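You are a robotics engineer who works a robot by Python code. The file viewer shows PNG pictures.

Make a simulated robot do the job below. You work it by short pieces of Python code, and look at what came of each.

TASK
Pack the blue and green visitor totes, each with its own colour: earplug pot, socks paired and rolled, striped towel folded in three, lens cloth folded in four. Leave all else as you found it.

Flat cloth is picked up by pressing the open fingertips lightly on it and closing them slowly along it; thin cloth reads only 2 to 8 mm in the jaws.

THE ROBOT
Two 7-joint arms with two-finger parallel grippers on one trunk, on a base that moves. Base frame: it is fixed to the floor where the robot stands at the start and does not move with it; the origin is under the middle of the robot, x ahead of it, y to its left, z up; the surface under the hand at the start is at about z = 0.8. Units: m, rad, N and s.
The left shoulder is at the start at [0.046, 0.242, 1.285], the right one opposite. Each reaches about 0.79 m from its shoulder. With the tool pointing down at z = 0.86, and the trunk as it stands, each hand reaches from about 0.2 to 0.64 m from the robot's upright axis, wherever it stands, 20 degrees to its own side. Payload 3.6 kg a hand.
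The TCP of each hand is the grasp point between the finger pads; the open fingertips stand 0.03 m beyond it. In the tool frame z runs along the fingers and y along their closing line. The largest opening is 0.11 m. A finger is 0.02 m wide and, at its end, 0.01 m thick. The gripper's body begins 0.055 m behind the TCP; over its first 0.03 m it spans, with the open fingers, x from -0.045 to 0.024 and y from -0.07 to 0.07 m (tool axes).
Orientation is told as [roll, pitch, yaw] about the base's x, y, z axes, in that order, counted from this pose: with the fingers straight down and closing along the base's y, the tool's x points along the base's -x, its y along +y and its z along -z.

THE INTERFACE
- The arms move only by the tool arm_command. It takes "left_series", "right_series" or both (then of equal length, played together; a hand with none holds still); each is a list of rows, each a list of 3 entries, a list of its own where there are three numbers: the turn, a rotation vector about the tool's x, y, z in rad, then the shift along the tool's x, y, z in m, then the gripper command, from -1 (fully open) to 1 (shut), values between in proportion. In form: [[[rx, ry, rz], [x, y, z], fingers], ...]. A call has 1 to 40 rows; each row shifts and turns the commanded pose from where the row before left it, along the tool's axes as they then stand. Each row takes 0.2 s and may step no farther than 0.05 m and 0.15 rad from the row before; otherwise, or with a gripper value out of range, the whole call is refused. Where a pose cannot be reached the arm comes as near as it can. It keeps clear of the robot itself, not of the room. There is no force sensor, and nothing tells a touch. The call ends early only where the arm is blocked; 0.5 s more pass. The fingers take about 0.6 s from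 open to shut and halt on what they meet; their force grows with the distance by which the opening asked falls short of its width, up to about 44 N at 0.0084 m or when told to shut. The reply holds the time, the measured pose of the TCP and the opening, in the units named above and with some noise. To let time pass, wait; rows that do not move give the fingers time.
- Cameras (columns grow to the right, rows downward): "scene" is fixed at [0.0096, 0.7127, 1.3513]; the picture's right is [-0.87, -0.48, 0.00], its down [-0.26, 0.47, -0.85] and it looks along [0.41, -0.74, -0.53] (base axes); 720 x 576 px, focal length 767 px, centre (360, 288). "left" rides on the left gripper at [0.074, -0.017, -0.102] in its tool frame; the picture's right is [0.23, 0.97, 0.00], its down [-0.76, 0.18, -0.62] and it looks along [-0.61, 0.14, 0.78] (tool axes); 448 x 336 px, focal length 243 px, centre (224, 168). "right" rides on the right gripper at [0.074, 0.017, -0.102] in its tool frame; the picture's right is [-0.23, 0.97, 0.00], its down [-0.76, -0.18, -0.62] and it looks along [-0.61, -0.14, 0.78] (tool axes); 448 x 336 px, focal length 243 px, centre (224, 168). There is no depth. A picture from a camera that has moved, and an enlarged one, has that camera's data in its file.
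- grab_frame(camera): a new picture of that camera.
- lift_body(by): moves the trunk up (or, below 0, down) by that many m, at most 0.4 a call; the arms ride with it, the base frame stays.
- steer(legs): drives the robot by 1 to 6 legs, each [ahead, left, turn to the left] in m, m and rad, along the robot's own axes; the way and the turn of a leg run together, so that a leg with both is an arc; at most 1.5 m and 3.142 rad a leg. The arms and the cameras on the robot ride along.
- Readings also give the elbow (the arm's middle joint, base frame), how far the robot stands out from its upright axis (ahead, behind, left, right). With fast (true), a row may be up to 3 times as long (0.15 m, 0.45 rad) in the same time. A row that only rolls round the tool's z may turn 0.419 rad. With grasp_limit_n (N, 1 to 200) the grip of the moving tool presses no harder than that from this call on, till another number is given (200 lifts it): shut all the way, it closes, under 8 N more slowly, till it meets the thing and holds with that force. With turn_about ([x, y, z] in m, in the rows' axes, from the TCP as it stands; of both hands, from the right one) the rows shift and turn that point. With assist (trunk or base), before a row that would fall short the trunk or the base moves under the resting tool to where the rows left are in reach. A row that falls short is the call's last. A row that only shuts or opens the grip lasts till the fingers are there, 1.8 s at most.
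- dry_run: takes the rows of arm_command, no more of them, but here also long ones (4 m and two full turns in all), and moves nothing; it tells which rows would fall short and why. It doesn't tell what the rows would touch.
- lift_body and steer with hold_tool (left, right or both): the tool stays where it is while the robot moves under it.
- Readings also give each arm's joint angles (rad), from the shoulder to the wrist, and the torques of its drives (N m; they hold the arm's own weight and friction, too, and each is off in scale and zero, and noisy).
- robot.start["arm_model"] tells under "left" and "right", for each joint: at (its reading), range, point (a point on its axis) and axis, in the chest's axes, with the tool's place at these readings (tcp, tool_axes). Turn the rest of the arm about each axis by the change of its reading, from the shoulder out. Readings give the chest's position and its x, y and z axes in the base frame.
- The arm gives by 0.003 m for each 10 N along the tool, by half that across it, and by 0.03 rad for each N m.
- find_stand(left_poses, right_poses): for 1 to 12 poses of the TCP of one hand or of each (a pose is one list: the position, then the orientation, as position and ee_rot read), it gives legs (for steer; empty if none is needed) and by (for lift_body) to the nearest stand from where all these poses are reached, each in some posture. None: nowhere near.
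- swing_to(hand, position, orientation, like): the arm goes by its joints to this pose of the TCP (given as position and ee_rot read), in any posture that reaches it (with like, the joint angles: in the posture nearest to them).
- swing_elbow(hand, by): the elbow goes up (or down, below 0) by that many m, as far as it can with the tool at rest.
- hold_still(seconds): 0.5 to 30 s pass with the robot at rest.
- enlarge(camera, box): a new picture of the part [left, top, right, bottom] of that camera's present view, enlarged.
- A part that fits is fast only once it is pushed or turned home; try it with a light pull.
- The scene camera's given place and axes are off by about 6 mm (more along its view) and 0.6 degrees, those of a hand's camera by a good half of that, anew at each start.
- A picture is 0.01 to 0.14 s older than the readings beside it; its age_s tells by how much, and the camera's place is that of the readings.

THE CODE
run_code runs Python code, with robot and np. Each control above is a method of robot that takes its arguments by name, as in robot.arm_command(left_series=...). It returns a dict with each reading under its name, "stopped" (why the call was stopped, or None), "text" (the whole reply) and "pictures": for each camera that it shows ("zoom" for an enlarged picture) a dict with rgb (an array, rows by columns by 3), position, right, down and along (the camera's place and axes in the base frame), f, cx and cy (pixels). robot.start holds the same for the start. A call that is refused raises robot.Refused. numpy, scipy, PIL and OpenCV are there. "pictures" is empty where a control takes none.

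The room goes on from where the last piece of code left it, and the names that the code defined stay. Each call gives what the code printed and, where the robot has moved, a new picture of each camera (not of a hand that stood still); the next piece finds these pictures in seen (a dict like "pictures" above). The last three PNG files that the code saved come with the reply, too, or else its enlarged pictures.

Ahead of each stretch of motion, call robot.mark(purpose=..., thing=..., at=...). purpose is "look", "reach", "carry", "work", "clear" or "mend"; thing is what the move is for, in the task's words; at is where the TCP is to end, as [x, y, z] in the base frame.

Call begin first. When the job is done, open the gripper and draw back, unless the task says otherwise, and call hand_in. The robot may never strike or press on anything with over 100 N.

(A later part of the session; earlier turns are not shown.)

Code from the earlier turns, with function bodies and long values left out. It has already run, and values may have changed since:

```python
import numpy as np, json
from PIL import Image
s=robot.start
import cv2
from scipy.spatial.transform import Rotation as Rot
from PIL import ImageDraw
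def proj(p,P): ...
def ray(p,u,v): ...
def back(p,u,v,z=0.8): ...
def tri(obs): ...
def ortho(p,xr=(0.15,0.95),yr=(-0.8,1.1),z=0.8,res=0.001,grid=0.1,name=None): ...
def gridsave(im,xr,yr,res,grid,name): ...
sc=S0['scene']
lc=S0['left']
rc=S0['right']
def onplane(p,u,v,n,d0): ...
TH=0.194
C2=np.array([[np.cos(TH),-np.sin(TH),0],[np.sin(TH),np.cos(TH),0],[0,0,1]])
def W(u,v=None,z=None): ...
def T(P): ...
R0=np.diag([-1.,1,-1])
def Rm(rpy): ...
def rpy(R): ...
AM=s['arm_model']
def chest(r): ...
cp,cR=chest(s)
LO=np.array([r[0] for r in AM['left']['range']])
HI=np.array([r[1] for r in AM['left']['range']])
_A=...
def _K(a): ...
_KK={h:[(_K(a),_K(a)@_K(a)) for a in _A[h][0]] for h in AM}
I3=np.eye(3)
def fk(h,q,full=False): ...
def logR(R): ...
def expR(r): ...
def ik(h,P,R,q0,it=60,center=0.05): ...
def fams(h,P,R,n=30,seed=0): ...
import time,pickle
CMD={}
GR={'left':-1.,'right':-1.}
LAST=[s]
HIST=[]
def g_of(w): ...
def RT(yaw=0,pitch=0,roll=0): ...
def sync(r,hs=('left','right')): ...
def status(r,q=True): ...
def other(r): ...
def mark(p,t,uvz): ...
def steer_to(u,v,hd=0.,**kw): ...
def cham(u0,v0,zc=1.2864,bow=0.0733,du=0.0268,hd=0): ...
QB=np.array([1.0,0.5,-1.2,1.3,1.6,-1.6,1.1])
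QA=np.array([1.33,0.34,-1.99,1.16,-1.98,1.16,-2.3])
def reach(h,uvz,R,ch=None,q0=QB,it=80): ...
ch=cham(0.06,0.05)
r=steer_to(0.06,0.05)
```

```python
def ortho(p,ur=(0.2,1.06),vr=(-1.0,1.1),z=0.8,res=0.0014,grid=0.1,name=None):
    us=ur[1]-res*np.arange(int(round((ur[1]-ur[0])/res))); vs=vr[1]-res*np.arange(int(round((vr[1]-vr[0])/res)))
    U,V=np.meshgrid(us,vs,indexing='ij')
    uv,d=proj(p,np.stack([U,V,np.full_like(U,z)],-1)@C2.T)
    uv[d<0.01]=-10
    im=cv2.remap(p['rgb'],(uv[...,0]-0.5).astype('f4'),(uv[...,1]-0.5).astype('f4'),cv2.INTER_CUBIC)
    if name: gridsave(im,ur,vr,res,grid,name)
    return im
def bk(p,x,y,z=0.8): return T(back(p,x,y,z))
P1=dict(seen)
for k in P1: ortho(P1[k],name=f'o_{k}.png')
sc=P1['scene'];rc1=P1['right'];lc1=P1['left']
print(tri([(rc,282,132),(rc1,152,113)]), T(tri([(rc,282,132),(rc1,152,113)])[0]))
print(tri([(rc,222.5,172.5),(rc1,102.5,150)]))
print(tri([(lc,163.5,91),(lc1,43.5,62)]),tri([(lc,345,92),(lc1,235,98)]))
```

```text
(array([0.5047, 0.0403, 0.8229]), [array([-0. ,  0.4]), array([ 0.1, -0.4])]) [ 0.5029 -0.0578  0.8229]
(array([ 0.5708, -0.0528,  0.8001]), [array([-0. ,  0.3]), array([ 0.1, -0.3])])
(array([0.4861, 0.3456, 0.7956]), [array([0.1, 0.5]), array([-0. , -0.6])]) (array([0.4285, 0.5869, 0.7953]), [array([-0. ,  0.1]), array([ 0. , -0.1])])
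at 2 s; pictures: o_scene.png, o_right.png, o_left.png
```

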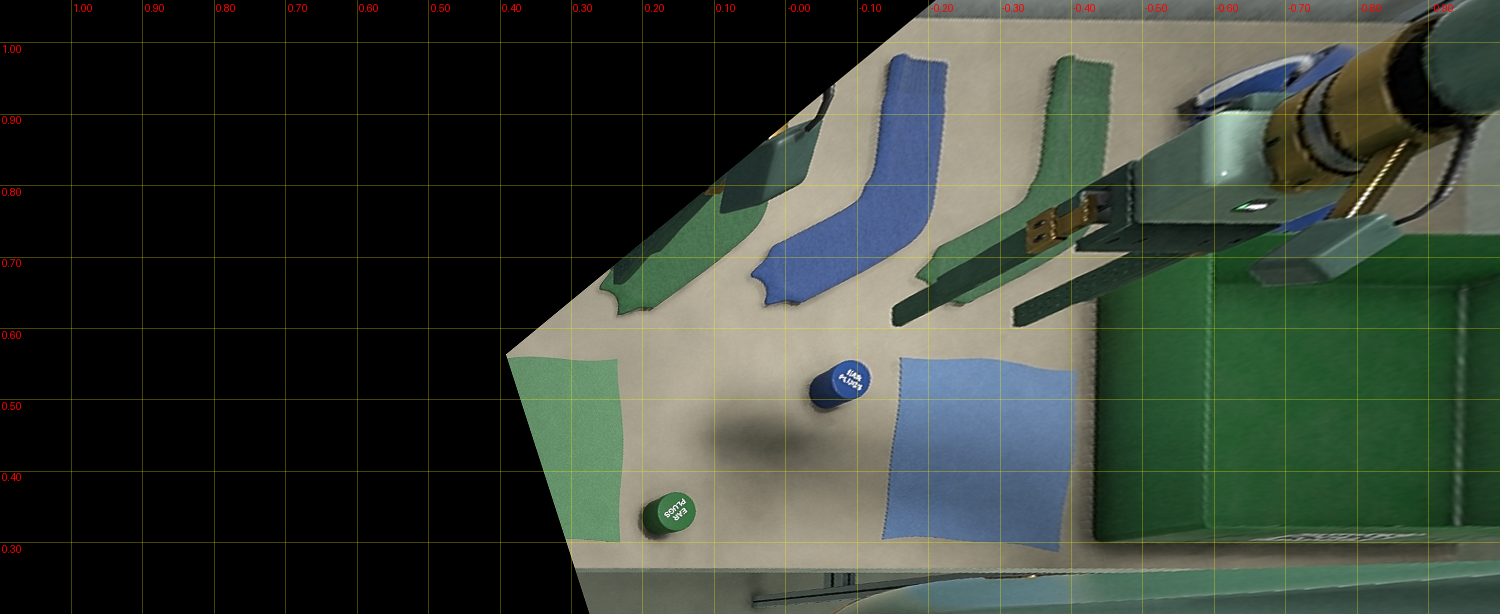

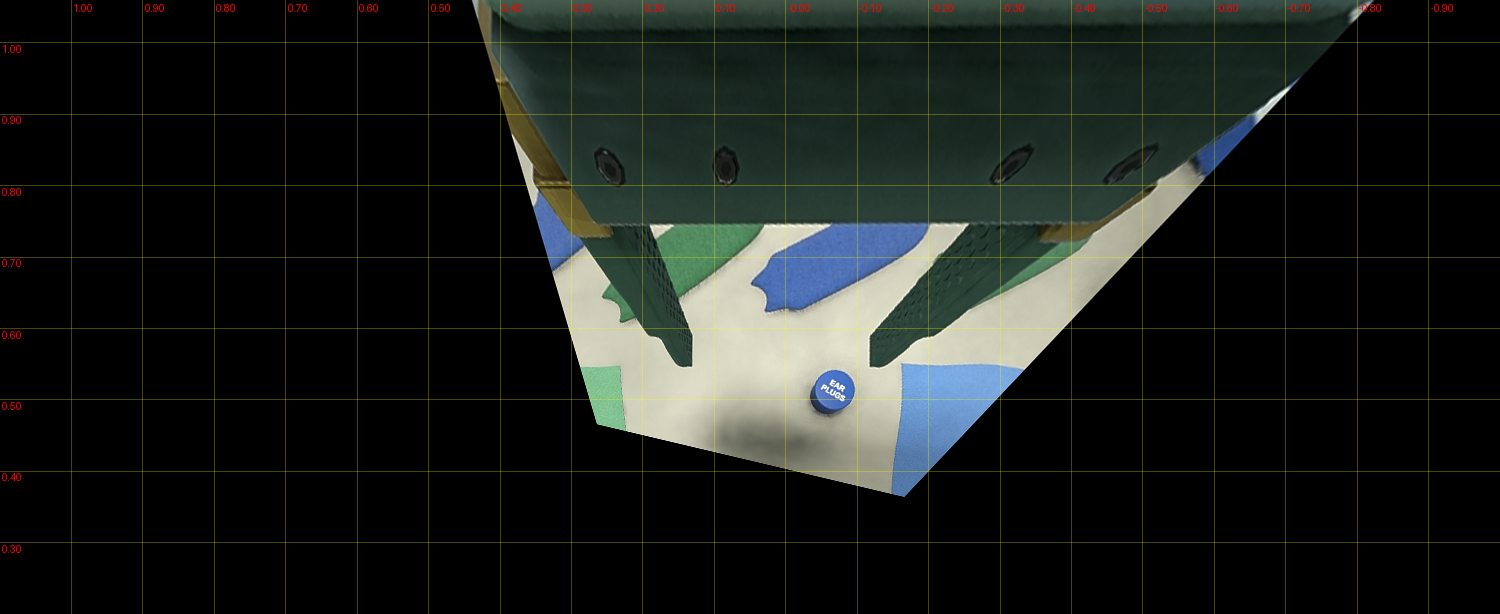

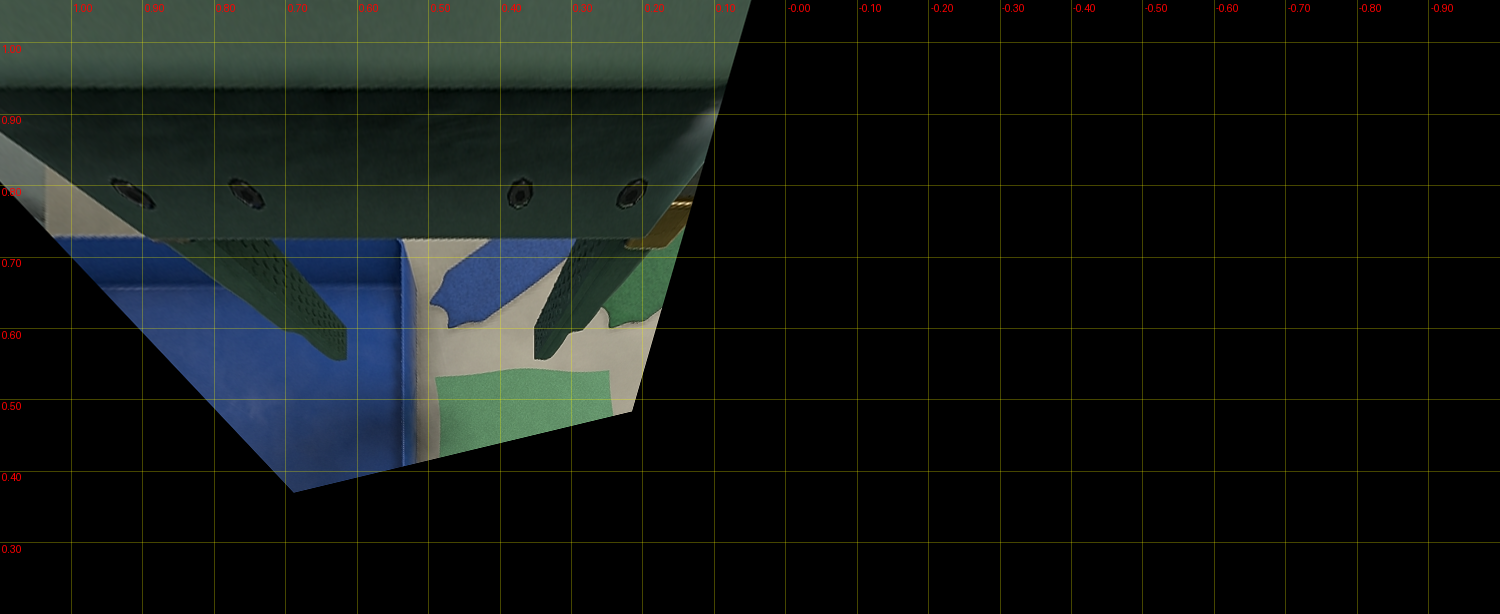

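```python
def wp(p=None,R=None,w=None,v=0.042,n=None,a=0.125): return dict(p=p,R=R,w=w,v=v,n=n,a=a)
def plan(L=None,R=None,sm=0.6):
    "waypoints in table frame -> rows; corners blended; n = forced number of rows of a segment"
    hs={h:x for h,x in(('left',L),('right',R)) if x}
    N=max(len(x) for x in hs.values());K={}
    for h,x in hs.items():
        P,Q=CMD[h];g=GR[h];k=[(P,Q,g,None)]
        for i in range(N):
            a=x[i] if i<len(x) and x[i] is not None else wp()
            P=P if a['p'] is None else W(a['p']);Q=Q if a['R'] is None else a['R'];g=g if a['w'] is None else g_of(a['w'])
            k.append((P,Q,g,a))
        K[h]=k
    d=[]
    for i in range(N):
        m=0.02
        for h,k in K.items():
            a=k[i+1][3]
            m=max(m,np.linalg.norm(k[i+1][0]-k[i][0])/a['v'],np.linalg.norm(logR(k[i][1].T@k[i+1][1]))/a['a'],a['n'] or 0)
        d.append(m)
    ts=np.r_[0,np.cumsum(d)];n=int(np.ceil(ts[-1]+2*sm-1e-6));sc_=(ts[-1]+2*sm)/n
    def at(h,t):
        t=np.clip(t,0,ts[-1]);i=min(np.searchsorted(ts,t,side='right')-1,N-1);f=(t-ts[i])/d[i];a,b=K[h][i],K[h][i+1]
        return a[0]+f*(b[0]-a[0]),a[1]@expR(f*logR(a[1].T@b[1])),a[2]+f*(b[2]-a[2])
    out={}
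    for h in K:
        poses=[]
        for j in range(1,n+1):
            t=j*sc_-sm;c=at(h,t)
            if sm>0:
                S=[at(h,t+o) for o in np.linspace(-sm,sm,7)]
                c=(np.mean([x[0] for x in S],0),c[1]@expR(np.mean([logR(c[1].T@x[1]) for x in S],0)),c[2])
            poses.append(c)
        out[h]=poses
    return out
def rows_of(h,poses,st=None):
    P,Q=st or CMD[h];rows=[]
    for p,q,g in poses:
        rows.append([logR(Q.T@q).tolist(),(Q.T@(p-P)).tolist(),float(np.clip(g,-1,1))]);P,Q=p,q
    return rows
def dry(pl):
    n=len(next(iter(pl.values())));st=int(np.ceil(n/40));idx=sorted(set(list(range(n-1,-1,-st))))
    return robot.dry_run(**{h+'_series':rows_of(h,[p[i] for i in idx]) for h,p in pl.items()})['text']
def play(pl,check=True,quiet=False,**kw):
    n=len(next(iter(pl.values())))
    if check:
        t=dry(pl)
        if 'would fall short' in t: raise RuntimeError(t)
    for i in range(0,n,40):
        r=robot.arm_command(**{h+'_series':rows_of(h,p[i:i+40]) for h,p in pl.items()},**kw)
        for h,p in pl.items():
            e=p[min(i+40,n)-1];CMD[h]=(e[0],e[1]);GR[h]=e[2]
        LAST[0]=r;HIST.append(r)
        if r['stopped'] or any('short' in k for k in r):
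            status(r);print(r['text'][:600]);sync(r,list(pl));raise RuntimeError('stopped')
    if not quiet: status(r)
    return r
def move(L=None,R=None,sm=0.6,**kw): return play(plan(L,R,sm),**kw)
def swing(h,uvz,R,like):
    r=robot.swing_to(hand=h,position=W(uvz).tolist(),orientation=rpy(R).tolist(),like=[float(x) for x in like])
    CMD[h]=(W(uvz),R);status(r);return r
def grab(c): return robot.grab_frame(camera=c)['pictures'][c]
def zoom(c,box): return robot.enlarge(camera=c,box=[int(x) for x in box])['pictures']['zoom']
print(bk(sc,339,443,0.823),bk(sc,269,290,0.823))
q,e,m=reach('right',(0.335,0.17,0.96),RT(30));print(q,e,m)
mark('reach','green earplug pot',(0.335,0.17,0.96))
r=swing('right',(0.335,0.17,0.96),RT(30),q)
p=grab('right');Image.fromarray(p['rgb']).resize((896,672)).save('a.png')
```

```text
[0.3362 0.1767 0.823 ] [ 0.5137 -0.0596  0.823 ]
[ 1.2762 -0.1577 -1.7103  1.6605  1.7902 -1.8532  1.9125] 2.2247786310271853e-16 0.2437297394853876
left uvz [0.4817 0.4637 1.018 ] ypr [ 0.3 -0.2  0.1] w 0.11 err mm [ 0.1  0.6 -0.6] deg 0.0 [-0.77  2.22  0.25  1.8   2.18 -0.98  0.73]
right uvz [0.3351 0.1701 0.9598] ypr [30.1 -0.2  0.2] w 0.11 err mm [ 0.1  0.1 -0.2] deg 0.3 [ 1.31 -0.16 -1.74  1.66  1.8  -1.81  1.9 ]
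t 6.4 base uv [0.062 0.051] hd -0.008 chest [0.087 0.053 1.286] bow 0.073
at 6 s; pictures: scene, right, a.png
```

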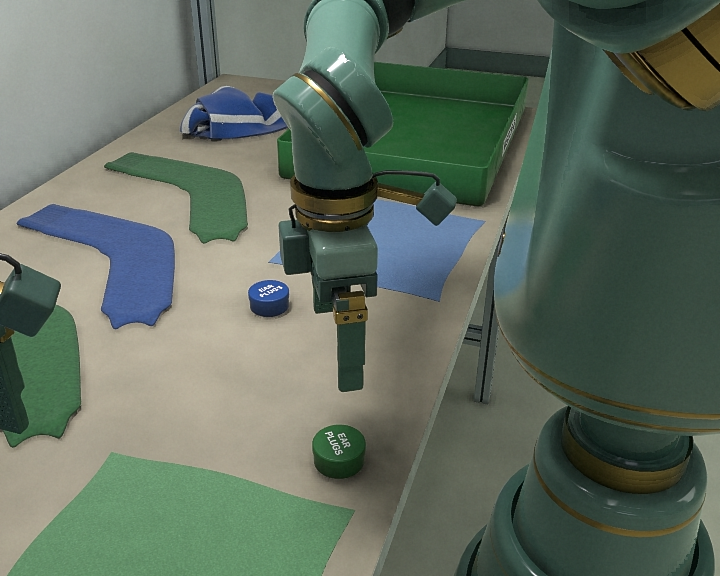

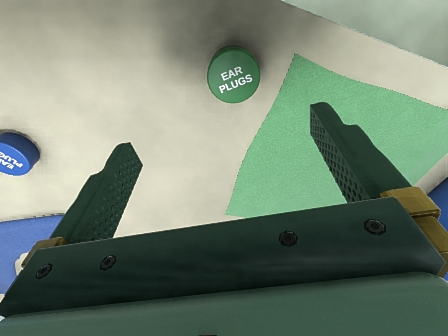

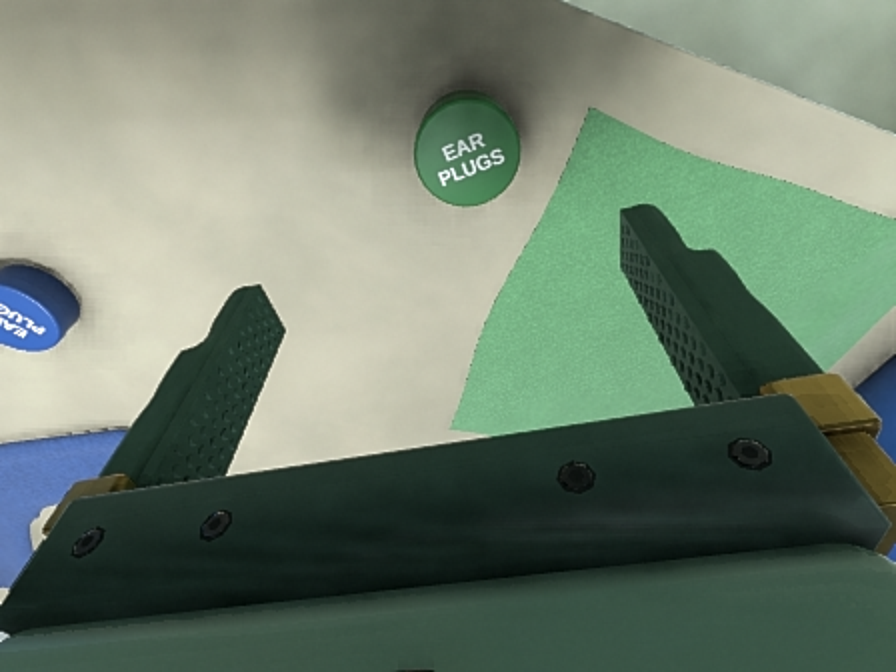

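```python
P2=dict(seen);p2=p
print('pot',bk(p,234,76.5,0.823),[bk(p,*x,0.823) for x in((207.5,76),(260.5,76))])
print('cloth corners',bk(p,295,54),bk(p,226,214.5),' scene',bk(sc,354,510),bk(sc,112,452.5),'rc1',bk(rc1,397,87))
X,e=tri([(p,226,214.5),(rc1,397,87)]);print(T(X),e)
# finger tips expected
P,Q=CMD['right']
for y in(-0.055,0.055):
    for x in(-0.01,0.01): print(y,x,proj(p,P+Q@[x,y,0.03])[0])
ortho(p,(0.2,0.6),(-0.15,0.55),res=0.0007,grid=0.05,name='a.png')
```

```text
pot [0.332  0.1804 0.823 ] [array([0.3391, 0.1558, 0.823 ]), array([0.3241, 0.2047, 0.823 ])]
cloth corners [0.2999 0.2349 0.8   ] [0.5503 0.2407 0.8   ]  scene [0.3024 0.2327 0.8   ] [0.5572 0.2368 0.8   ] rc1 [0.548  0.2337 0.8   ]
[0.552  0.2394 0.7959] [array([-1.1, -1.4]), array([2.5, 0.9])]
-0.055 -0.01 [146.5218 161.0148]
-0.055 0.01 [133.1873 135.9965]
0.055 -0.01 [313.6627 128.4976]
0.055 0.01 [313.6174  97.8498]
at 6 s; pictures: a.png
```

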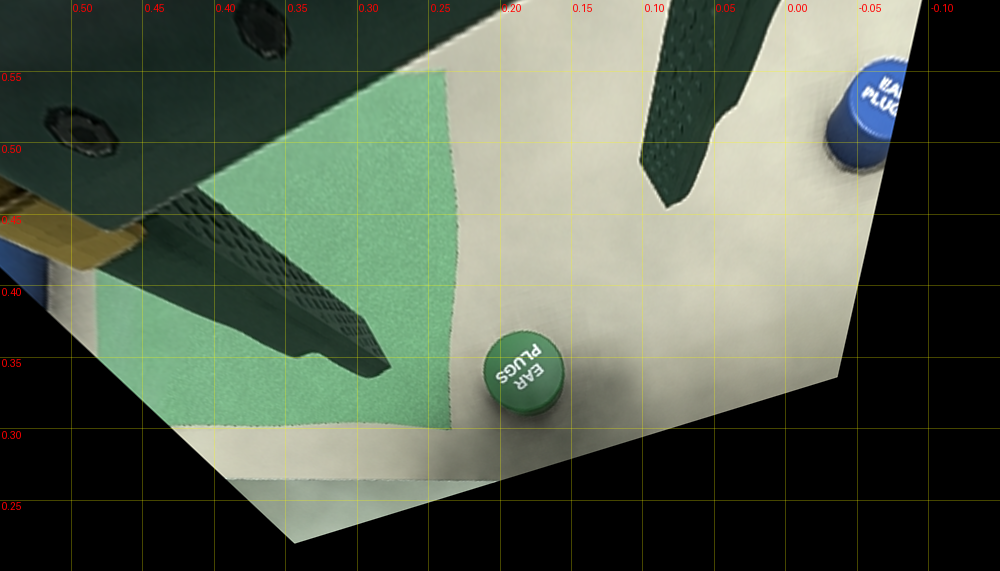

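```python
ims=[]
for c,boxes in (('right',[(100,130,180,190),(280,90,360,150)]),('left',[(90,80,170,140),(270,120,350,180)])):
    row=[]
    for b in boxes:
        z=zoom(c,b);im=Image.fromarray(z['rgb']);D=ImageDraw.Draw(im)
        P,Q=CMD[c]
        for y in(-0.055,0.055):
            for x in(-0.01,0.01):
                a=proj(z,P+Q@[x,y,0.03])[0];D.ellipse([a[0]-2,a[1]-2,a[0]+2,a[1]+2],fill='red')
                if 0<a[0]<448:print(c,y,x,a.round(1),z['f'])
        row.append(np.array(im))
    ims.append(np.hstack(row))
Image.fromarray(np.vstack(ims)).save('a.png')
```

```text
right -0.055 -0.01 [260.6 173.7] 1361.8
right -0.055 0.01 [185.9  33.6] 1361.8
right 0.055 -0.01 [188.5 215.6] 1361.8
right 0.055 0.01 [188.2  44. ] 1361.8
left -0.055 -0.01 [224.5 265.7] 1361.8
left -0.055 0.01 [223.3  93.2] 1361.8
left 0.055 -0.01 [155.9 226.6] 1361.8
left 0.055 0.01 [229.9  86.6] 1361.8
at 6 s; pictures: a.png
```

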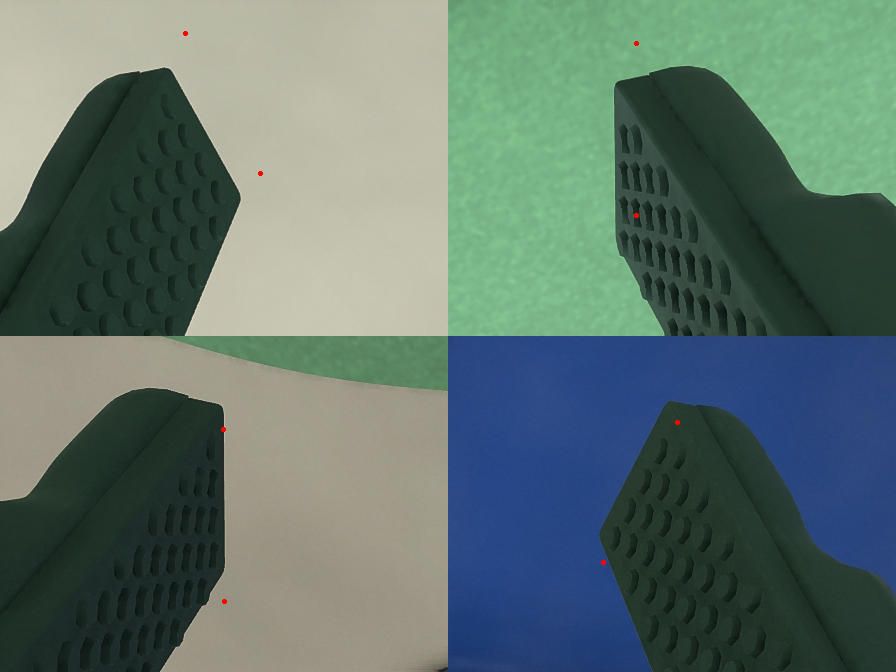

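```python
COR={'right':(0.0021,-0.0034),'left':(0.0004,0.0028),'scene':(0,0)}
def fix(p,c):
    if p.get('fixed'):return p
    p=dict(p);a,b=COR[c];p['position']=p['position']+a*p['right']+b*p['down'];p['fixed']=True;return p
def grab(c): return fix(robot.grab_frame(camera=c)['pictures'][c],c)
def zoom(c,box): return fix(robot.enlarge(camera=c,box=[int(x) for x in box])['pictures']['zoom'],c)
p2=fix(p2,'right');g=bk(p2,234,76.5,0.823);print(g)
mark('reach','green earplug pot',(g[0],g[1],0.836))
move(R=[wp((g[0],g[1],0.89),w=0.075),wp((g[0],g[1],0.836),v=0.025)])
r=move(R=[wp(w=0.0,n=1)],sm=0,grasp_limit_n=12)
p=grab('right');Image.fromarray(p['rgb']).resize((896,672)).save('a.png')
```

```text
[0.3283 0.1813 0.823 ]
left uvz [0.4819 0.4636 1.0181] ypr [ 0.3 -0.2  0.1] w 0.11 err mm [ 0.3  0.5 -0.5] deg 0.0 [-0.77  2.22  0.25  1.8   2.18 -0.98  0.73]
right uvz [0.3288 0.1818 0.8357] ypr [30.2 -0.3  0.1] w 0.0749 err mm [ 0.6  0.5 -0.3] deg 0.4 [ 1.04 -0.22 -1.86  1.35  1.49 -1.6   1.67]
t 7.9 base uv [0.062 0.051] hd -0.008 chest [0.087 0.052 1.286] bow 0.073
left uvz [0.4818 0.4636 1.018 ] ypr [ 0.3 -0.2  0.1] w 0.11 err mm [ 0.2  0.5 -0.6] deg 0.0 [-0.77  2.22  0.25  1.8   2.18 -0.98  0.73]
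right uvz [0.3285 0.1815 0.8353] ypr [30.2 -0.1  0. ] w 0.0507 err mm [ 0.3  0.1 -0.7] deg 0.2 [ 1.04 -0.22 -1.86  1.35  1.48 -1.59  1.67]
t 10.1 base uv [0.062 0.051] hd -0.008 chest [0.087 0.052 1.286] bow 0.073
at 10 s; pictures: scene, right, a.png
```

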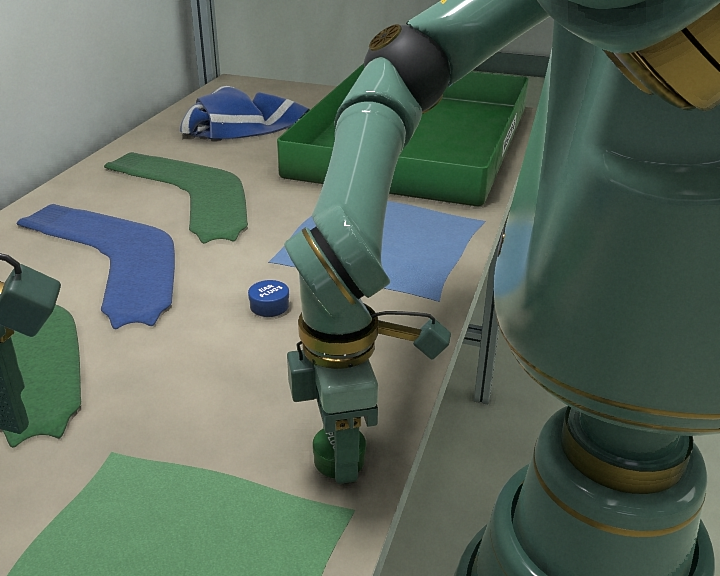

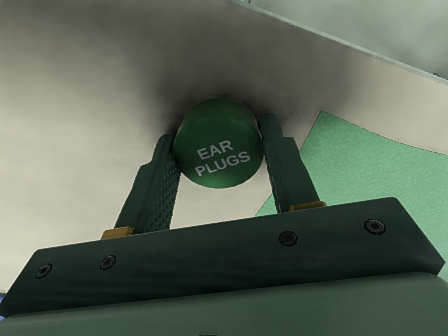

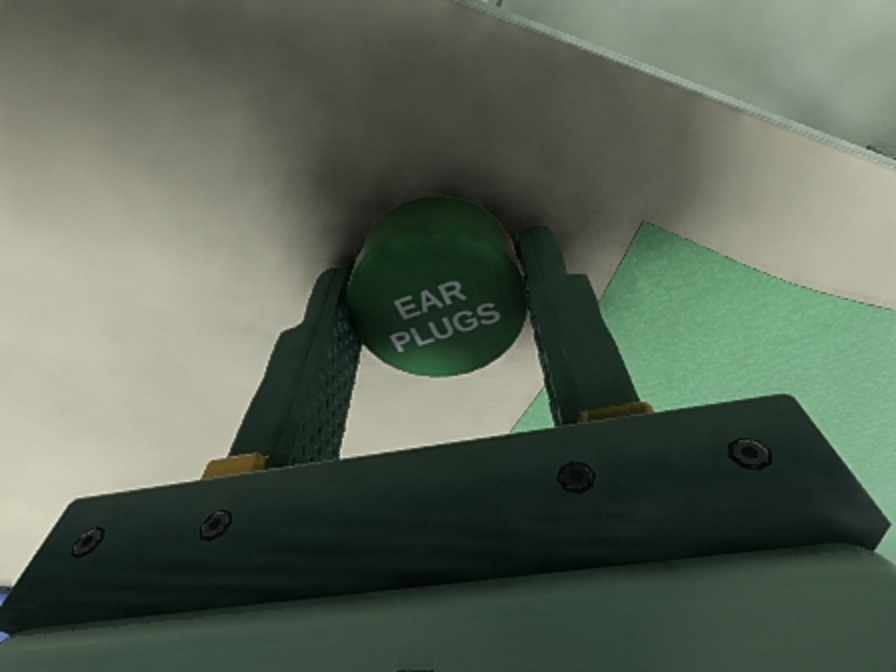

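```python
mark('carry','green earplug pot',(0.357,-0.505,0.839))
r=move(R=[wp((0.345,0.16,0.90),v=0.035),wp((0.40,-0.1,0.93),RT(15)),wp((0.37,-0.40,0.93),RT(0)),wp((0.357,-0.505,0.92)),wp((0.357,-0.505,0.86),v=0.03),wp((0.357,-0.505,0.839),v=0.012)],sm=0.8)
print(r['right_joint torques'])
p=grab('right');Image.fromarray(p['rgb']).resize((896,672)).save('a.png')
```

```text
left uvz [0.4816 0.4636 1.0182] ypr [ 0.3 -0.1  0.1] w 0.11 err mm [-0.   0.4 -0.4] deg 0.1 [-0.77  2.22  0.25  1.8   2.18 -0.98  0.73]
right uvz [ 0.3571 -0.5047  0.8396] ypr [-0.1 -0.1 -0.2] w 0.0507 err mm [0.1 0.3 0.6] deg 0.2 [ 1.    1.44 -1.74  1.51  1.75 -0.89  0.34]
t 15.3 base uv [0.062 0.051] hd -0.008 chest [0.087 0.052 1.287] bow 0.072
[5.1, 10.23, 2.7, 0.28, -0.02, 0.01, 0.02]
at 15 s; pictures: scene, right, a.png
```

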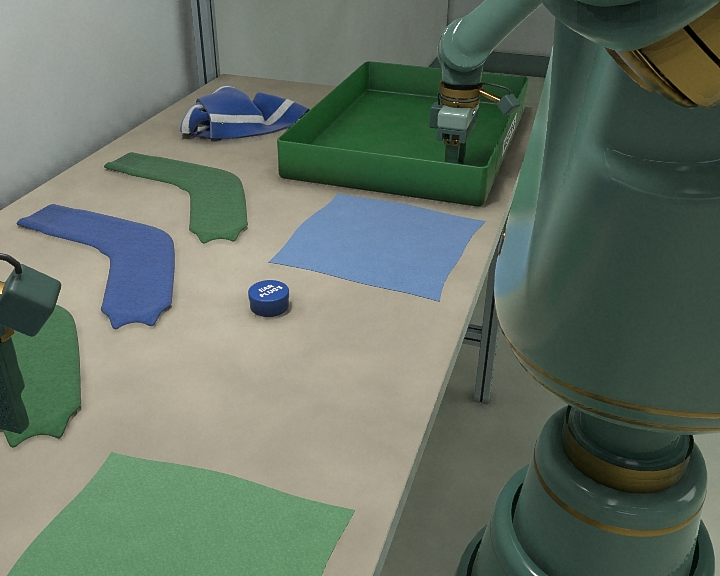

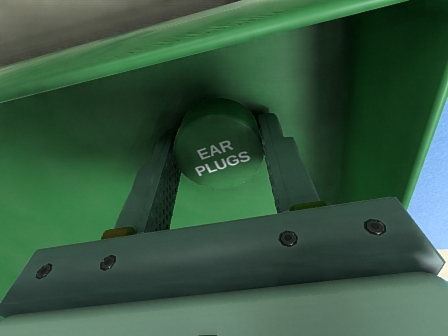

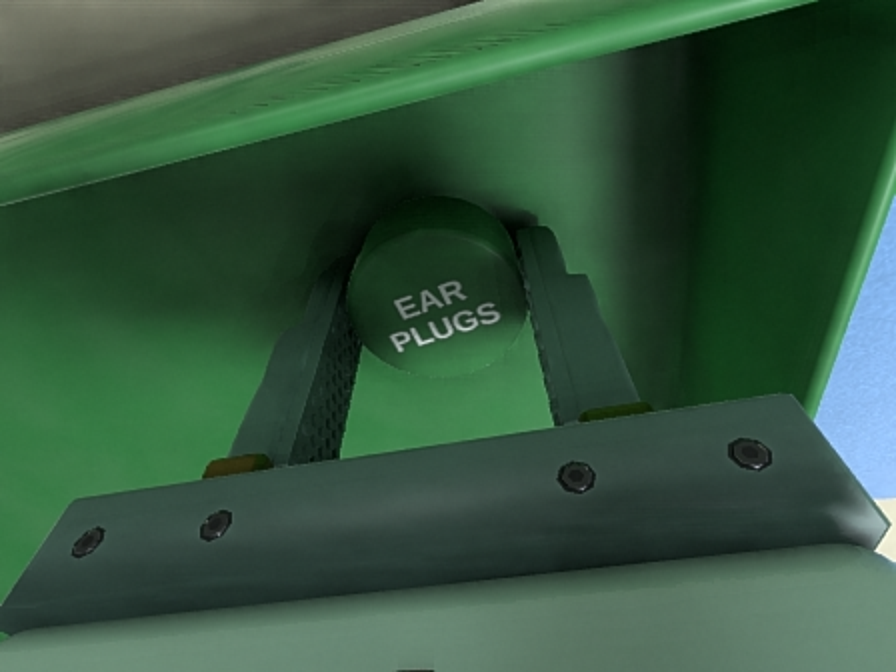

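```python
mark('clear','green earplug pot',(0.50,-0.38,1.08))
r=move(R=[wp(w=0.07,n=2),wp(n=1),wp((0.36,-0.505,0.92),v=0.035),wp((0.50,-0.38,1.08),RT(0,25),w=0.05)],sm=0.6)
P3r=grab('right');P3s=grab('scene');Image.fromarray(P3r['rgb']).resize((896,672)).save('a.png')
q,e,m=reach('left',(0.48,0.10,1.06),RT(0,20));print(q,e,m)
mark('reach','blue earplug pot',(0.48,0.10,1.06))
r=swing('left',(0.48,0.10,1.06),RT(0,20),q)
P3l=grab('left');Image.fromarray(P3l['rgb']).resize((896,672)).save('b.png')
```

```text
left uvz [0.4819 0.4633 1.0182] ypr [ 0.3 -0.2  0.1] w 0.11 err mm [ 0.2  0.2 -0.4] deg 0.1 [-0.77  2.22  0.25  1.8   2.18 -0.98  0.73]
right uvz [ 0.5005 -0.38    1.0796] ypr [-0.2 24.9  0.3] w 0.0515 err mm [ 0.5 -0.  -0.4] deg 0.3 [ 1.29  1.49 -1.31  2.02  1.65 -1.33  0.96]
t 18.5 base uv [0.062 0.051] hd -0.008 chest [0.087 0.052 1.287] bow 0.073
[ 1.6319  0.3975 -1.7175  2.0298  1.6944 -1.7739  2.2323] 3.060201685278755e-16 0.4835149598869748
left uvz [0.481  0.0994 1.0594] ypr [-0.1 19.8 -0. ] w 0.11 err mm [ 1.  -0.6 -0.6] deg 0.2 [ 1.62  0.4  -1.7   2.02  1.7  -1.79  2.23]
right uvz [ 0.5002 -0.3802  1.0795] ypr [-0.1 24.9  0.1] w 0.0502 err mm [ 0.2 -0.2 -0.5] deg 0.1 [ 1.32  1.49 -1.34  2.02  1.65 -1.33  0.96]
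t 22.8 base uv [0.062 0.051] hd -0.008 chest [0.087 0.052 1.287] bow 0.073
at 23 s; pictures: scene, right, left, a.png, b.png
```

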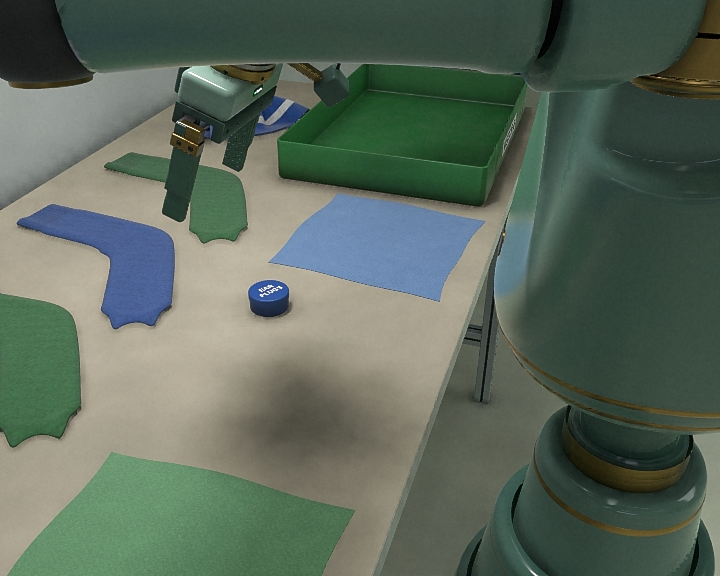

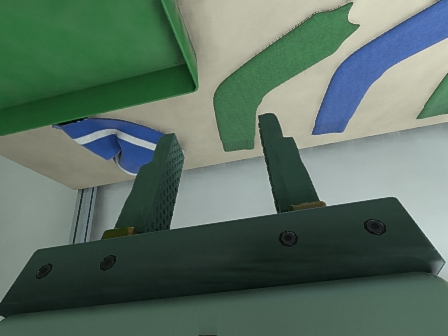

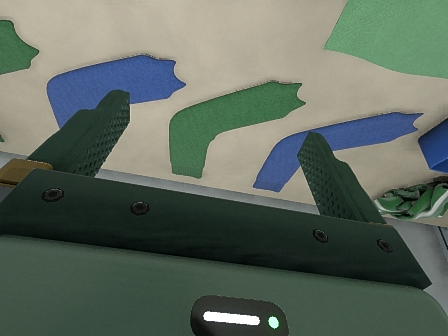

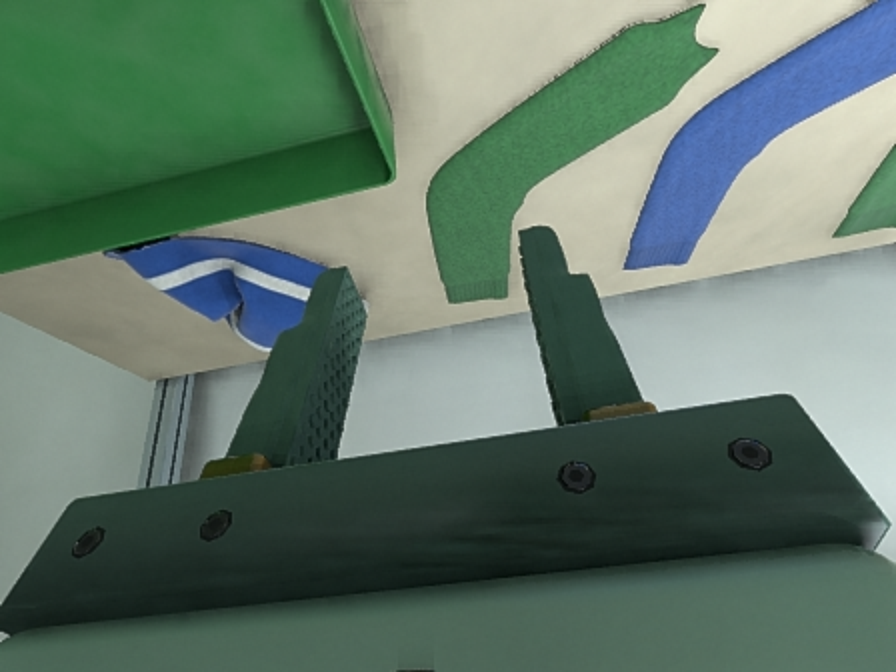

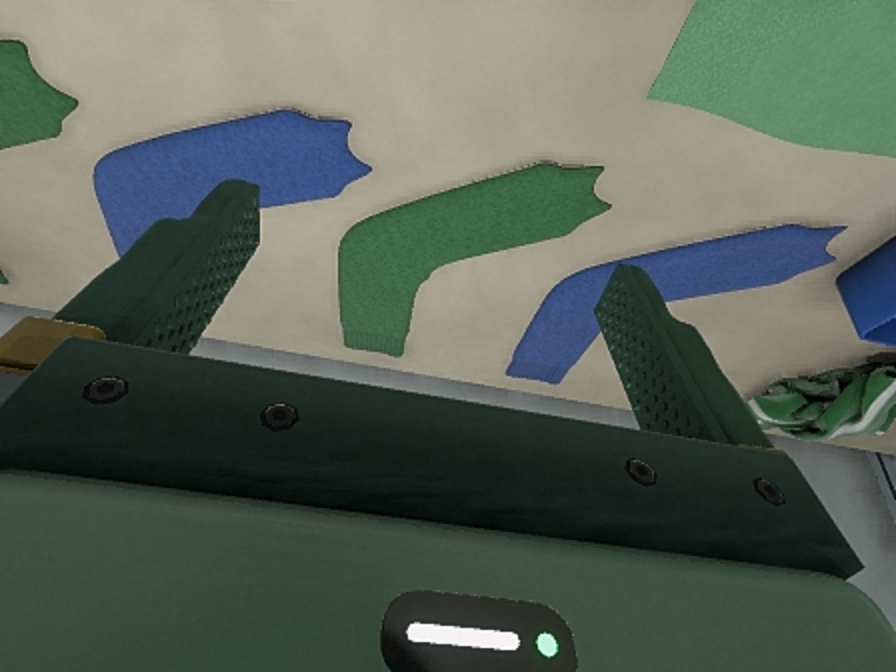

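```python
def hires(c,k=3,rows=None):
    p=grab(c);H,Wd=p['rgb'].shape[:2];bw,bh=Wd/k,H/k;out=np.zeros((H*k,Wd*k,3),'u1')
    for i in range(rows or k):
        for j in range(k):
            b=[int(np.floor(j*bw)),int(np.floor(i*bh)),int(np.ceil((j+1)*bw)),int(np.ceil((i+1)*bh))]
            z=zoom(c,b);s_=z['f']/(p['f']*k)
            X,Y=np.meshgrid(np.arange(j*Wd,(j+1)*Wd)+0.5,np.arange(i*H,(i+1)*H)+0.5)
            out[i*H:(i+1)*H,j*Wd:(j+1)*Wd]=cv2.remap(z['rgb'],((X-p['cx']*k)*s_+z['cx']-0.5).astype('f4'),((Y-p['cy']*k)*s_+z['cy']-0.5).astype('f4'),cv2.INTER_LINEAR,borderMode=cv2.BORDER_REPLICATE)
    q=dict(p);q.update(rgb=out[:H*(rows or k)],f=p['f']*k,cx=p['cx']*k,cy=p['cy']*k);return q
def show(p,name='a.png',rot=False): Image.fromarray(p['rgb']).save(name)
t0=time.time()
H3l=hires('left',3,2);H3r=hires('right',3,2);print(time.time()-t0)
ortho(H3l,(0.45,1.06),(-0.35,0.95),res=0.001,grid=0.05,name='a.png')
ortho(H3r,(0.45,1.06),(-1.0,0.3),res=0.001,grid=0.05,name='b.png')
z=zoom('left',(368,165,448,225));show(z,'c.png')
```

```text
6.496314287185669
at 23 s; pictures: a.png, b.png, c.png
```

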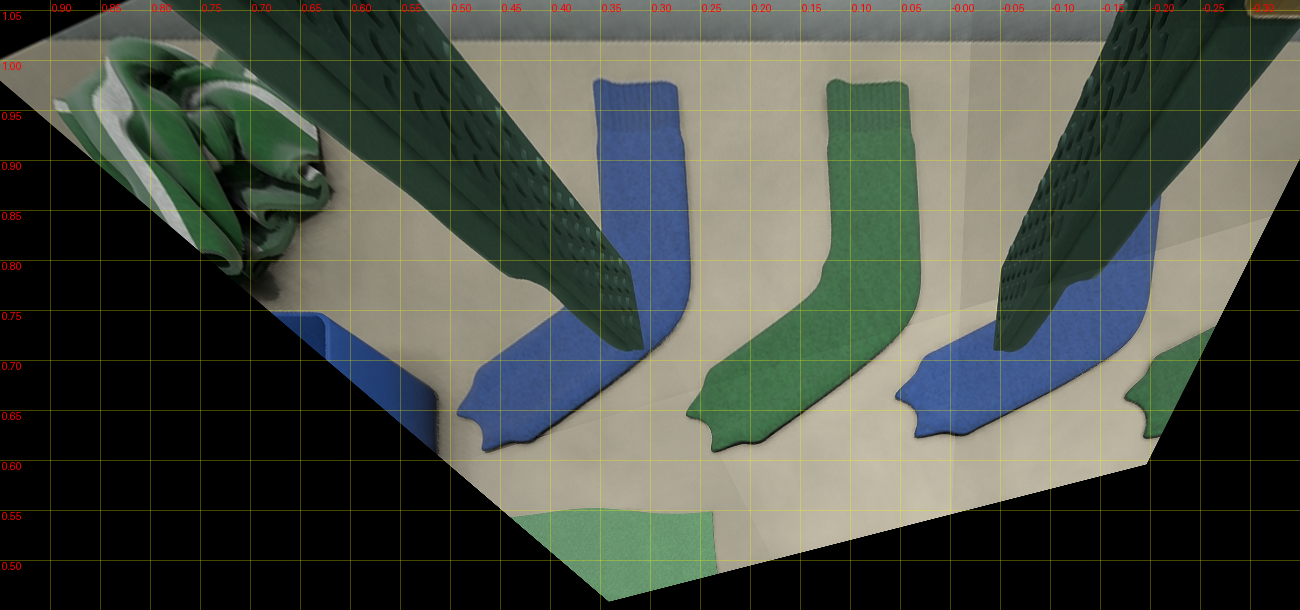

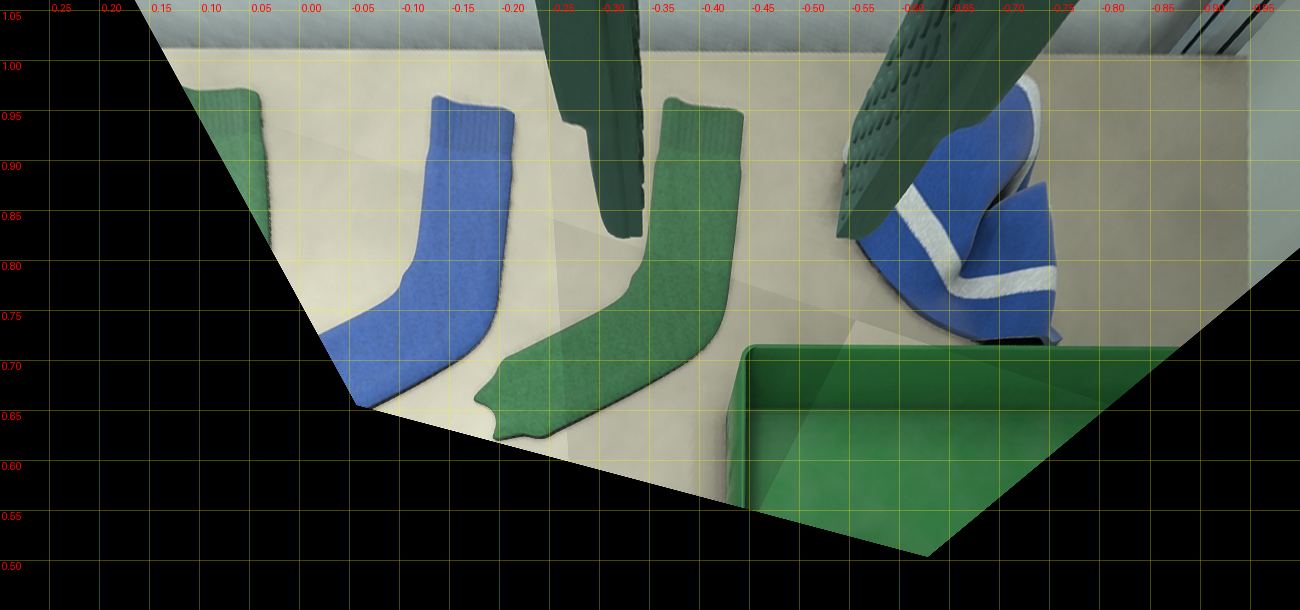

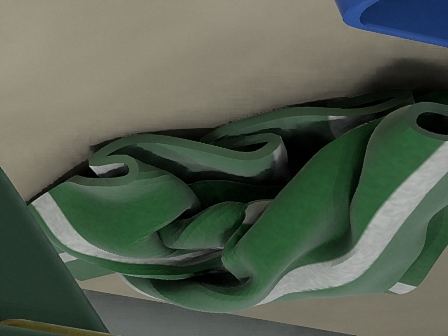

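```python
mark('reach','blue earplug pot',(0.48,0.10,0.94))
r=other(robot.lift_body(by=-0.12));print(r['text'])
```

```text
left uvz [0.4806 0.1001 0.941 ] ypr [-0.1 19.8 -0.1] w 0.11 err mm [0. 0. 0.] deg 0.0 [ 1.92  0.35 -1.91  2.14  1.7  -1.58  2.33]
right uvz [ 0.4999 -0.3799  0.9602] ypr [-0.  24.9  0. ] w 0.0502 err mm [0. 0. 0.] deg 0.0 [ 0.81  1.61 -0.77  2.14  1.63 -1.28  0.98]
t 24.9 base uv [0.062 0.051] hd -0.008 chest [0.12  0.052 1.167] bow 0.166
t: 24.9
left_position: [0.4523, 0.1909, 0.941]
left_ee_rot: [-0.002, -0.346, 0.193]
left_grip_width: 0.11
left_joint angles: [1.925, 0.351, -1.909, 2.142, 1.695, -1.585, 2.33]
left_joint torques: [12.67, 1.32, 8.14, 0.1, -0.68, -0.07, 0.15]
left_elbow: [0.359, 0.4521, 1.2111]
right_position: [0.5638, -0.2764, 0.9602]
right_ee_rot: [0.0, -0.435, 0.194]
right_grip_width: 0.0502
right_joint angles: [0.81, 1.606, -0.771, 2.138, 1.632, -1.276, 0.976]
right_joint torques: [6.33, 13.96, 4.8, -0.19, -0.29, 0.23, -0.14]
right_elbow: [0.2541, -0.4618, 1.1701]
trunk travel left (down, up): [-0.281, 0.482]
robot x, y, heading: [0.0508, 0.0621, 0.186]
stands out: [0.46, 0.31, 0.39, 0.62]
chest position: [0.1081, 0.074, 1.1674]
chest axes: [[0.9683, 0.1872, -0.1656], [-0.1898, 0.9818, 0.0002], [0.1627, 0.0312, 0.9862]]
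at 25 s; pictures: scene, right, left
```

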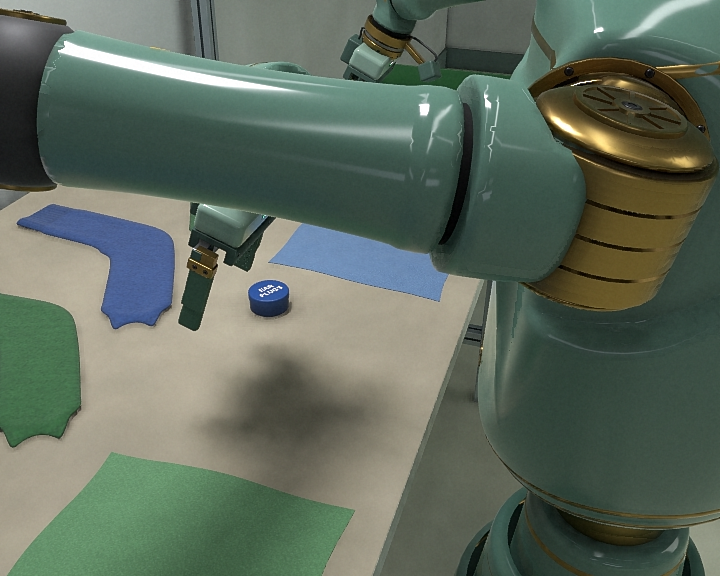

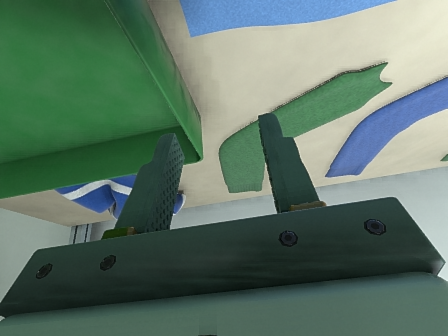

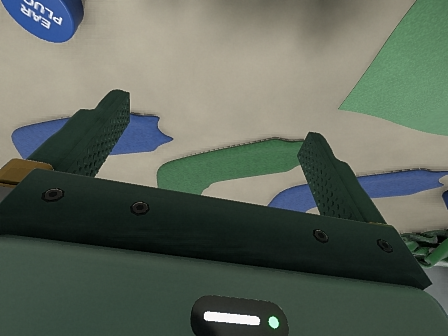

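```python
mark('reach','blue earplug pot',(0.50,-0.056,0.885))
r=move(L=[wp((0.495,-0.03,0.925),RT(-25,5),w=0.085),wp((0.50,-0.056,0.885),RT(-30),w=0.075,v=0.03)])
p=grab('left');show(p)
def circ(p,col,z):
    hsv=cv2.cvtColor(p['rgb'],cv2.COLOR_RGB2HSV);return hsv
ortho(p,(0.42,0.58),(-0.15,0.05),z=0.823,res=0.00025,grid=0.02,name='a.png')
```

```text
left uvz [ 0.4995 -0.056   0.8835] ypr [-29.9  -0.2   0.2] w 0.0749 err mm [-0.5 -0.  -1.5] deg 0.3 [ 1.66 -0.14 -1.78  1.32  2.03 -1.64  1.44]
right uvz [ 0.5002 -0.3806  0.9597] ypr [-0.  24.8  0. ] w 0.0502 err mm [ 0.3 -0.7 -0.5] deg 0.1 [ 0.81  1.61 -0.77  2.14  1.63 -1.27  0.97]
t 27.0 base uv [0.062 0.051] hd -0.008 chest [0.12  0.052 1.168] bow 0.166
at 27 s; pictures: scene, left, a.png
```

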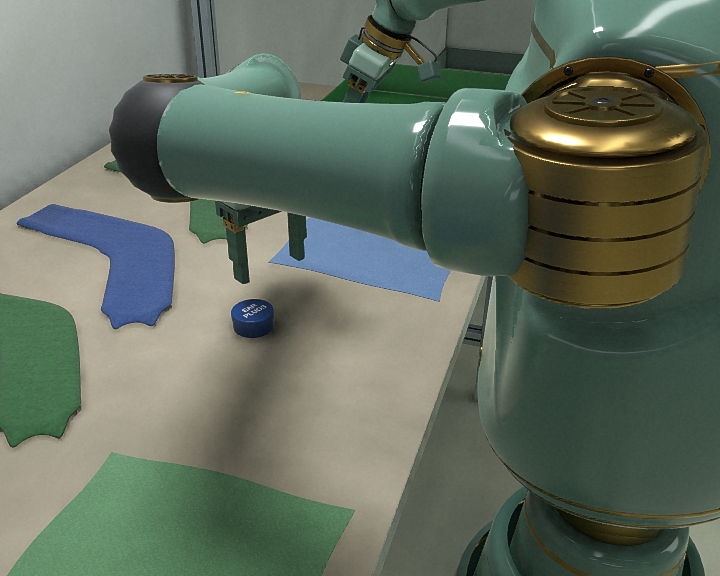

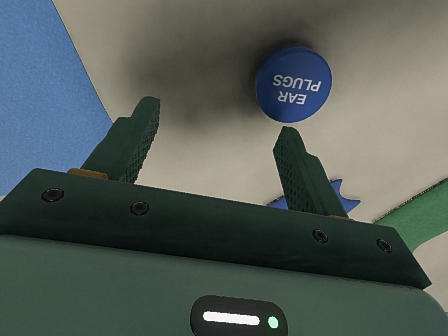

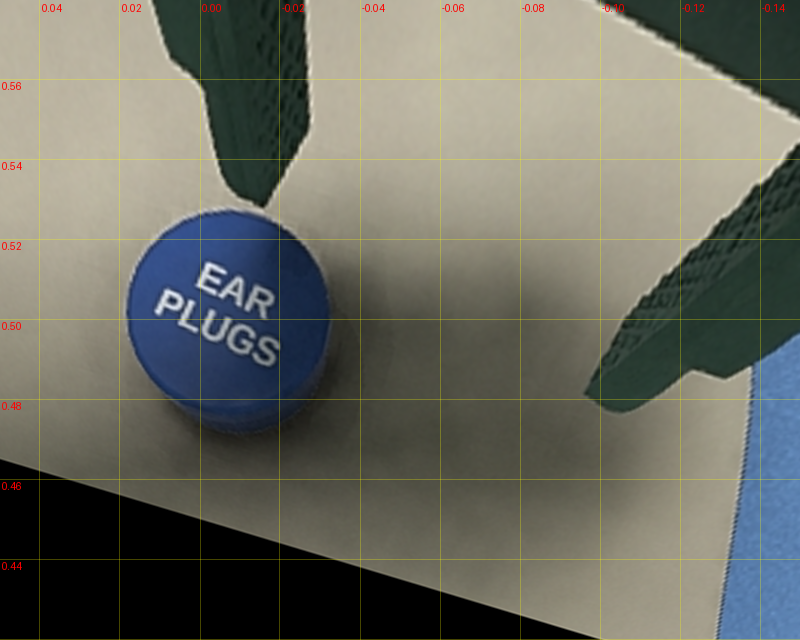

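```python
mark('reach','blue earplug pot',(0.502,-0.007,0.836))
r=move(L=[wp((0.502,-0.007,0.875),v=0.03),wp((0.502,-0.007,0.836),v=0.025)],sm=0.5)
p=grab('left');show(p)
r=move(L=[wp(w=0.0,n=1)],sm=0,grasp_limit_n=12)
```

```text
STOPPED stopped in row 5 (left hand): the arm was blocked; the commanded pose is now the measured one
left uvz [ 0.5049 -0.008   0.8528] ypr [-29.9   0.4   2.8] w 0.0749 err mm [ 2.9 -1.  16.8] deg 2.8 [ 1.62 -0.02 -1.83  1.45  1.93 -1.6   1.46]
right uvz [ 0.5009 -0.3803  0.959 ] ypr [-0.  24.8  0. ] w 0.0502 err mm [ 0.9 -0.4 -1.2] deg 0.1 [ 0.81  1.61 -0.77  2.14  1.63 -1.27  0.97]
t 28.9 base uv [0.062 0.051] hd -0.008 chest [0.121 0.052 1.167] bow 0.167
t: 28.9
left_position: [0.497, 0.0895, 0.8528]
left_ee_rot: [0.049, -0.007, -0.327]
left_grip_width: 0.0749
left_joint angles: [1.625, -0.017, -1.831, 1.452, 1.927, -1.599, 1.463]
left_joint torques: [12.21, 0.02, 6.95, 0.32, 0.41, 0.13, 0.23]
left_elbow: [0.3911, 0.341, 1.1221]
right_position: [0.5648, -0.2766, 0.959]
right_ee_rot: [0.0, -0.433, 0.194]
right_grip_width: 0.0502
right_joint angles: [0.81, 1.606, -0.773, 2.136, 1.632, -1.274, 0.972]
right_joint torques: [6.2, 13.79, 4.76, -0.1, -0.16, 0.05, -0.07]
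right_elbow: [0.2539, -0.4621, 1.1689]
left joints allow a turn about the tool's z
Traceback (most recent call last):
  File "code18", line 3, in <module>
    r=move(L=[wp((0.502,-0.007,0.875),v=0.03),wp((0.502,-0.007,0.836),v=0.025)],sm=0.5)
  File "code9", line 58, in move
    def move(L=None,R=None,sm=0.6,**kw): return play(plan(L,R,sm),**kw)
                                                ~~~~^^^^^^^^^^^^^^^^^^^
  File "code9", line 55, in play
    status(r);print(r['text'][:600]);sync(r,list(pl));raise RuntimeError('stopped')
                                                      ^^^^^^^^^^^^^^^^^^^^^^^^^^^^^
RuntimeError: stopped
at 29 s; pictures: scene, left
```

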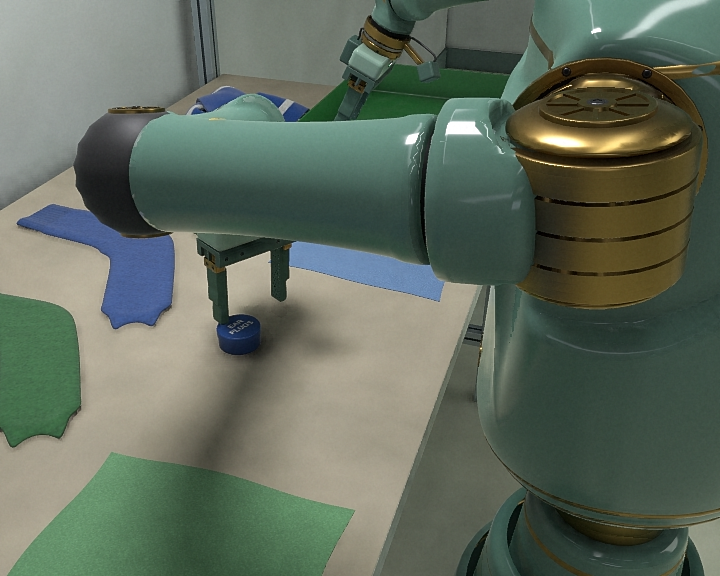

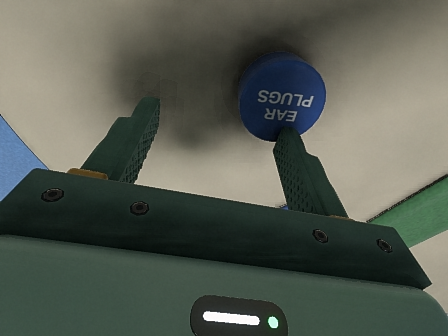

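```python
p=grab('left');a=bk(p,282.5,100,0.823);print(a, bk(grab('scene'),239,327,0.823))
mark('mend','blue earplug pot',(a[0],a[1],0.875))
r=move(L=[wp((0.505,-0.008,0.872),RT(-30),v=0.02),wp((a[0],a[1],0.875),w=0.11,v=0.03)],sm=0.4)
p=grab('left');ortho(p,(0.42,0.58),(-0.07,0.13),z=0.823,res=0.00025,grid=0.02,name='a.png')
time.sleep(0.5)
p=grab('left');ortho(p,(0.42,0.58),(-0.07,0.13),z=0.823,res=0.00025,grid=0.02,name='b.png')
```

```text
[0.4985 0.0324 0.823 ] [0.5146 0.0274 0.823 ]
left uvz [0.498  0.0324 0.8729] ypr [-29.8   0.   -1.1] w 0.11 err mm [-0.5 -0.  -2.1] deg 1.1 [ 1.66  0.16 -1.8   1.64  1.95 -1.57  1.44]
right uvz [ 0.5003 -0.3806  0.9594] ypr [-0.  24.8  0. ] w 0.0502 err mm [ 0.4 -0.7 -0.8] deg 0.1 [ 0.81  1.61 -0.77  2.14  1.63 -1.27  0.97]
t 30.3 base uv [0.062 0.051] hd -0.008 chest [0.12  0.051 1.168] bow 0.166
at 30 s; pictures: scene, left, a.png, b.png
```

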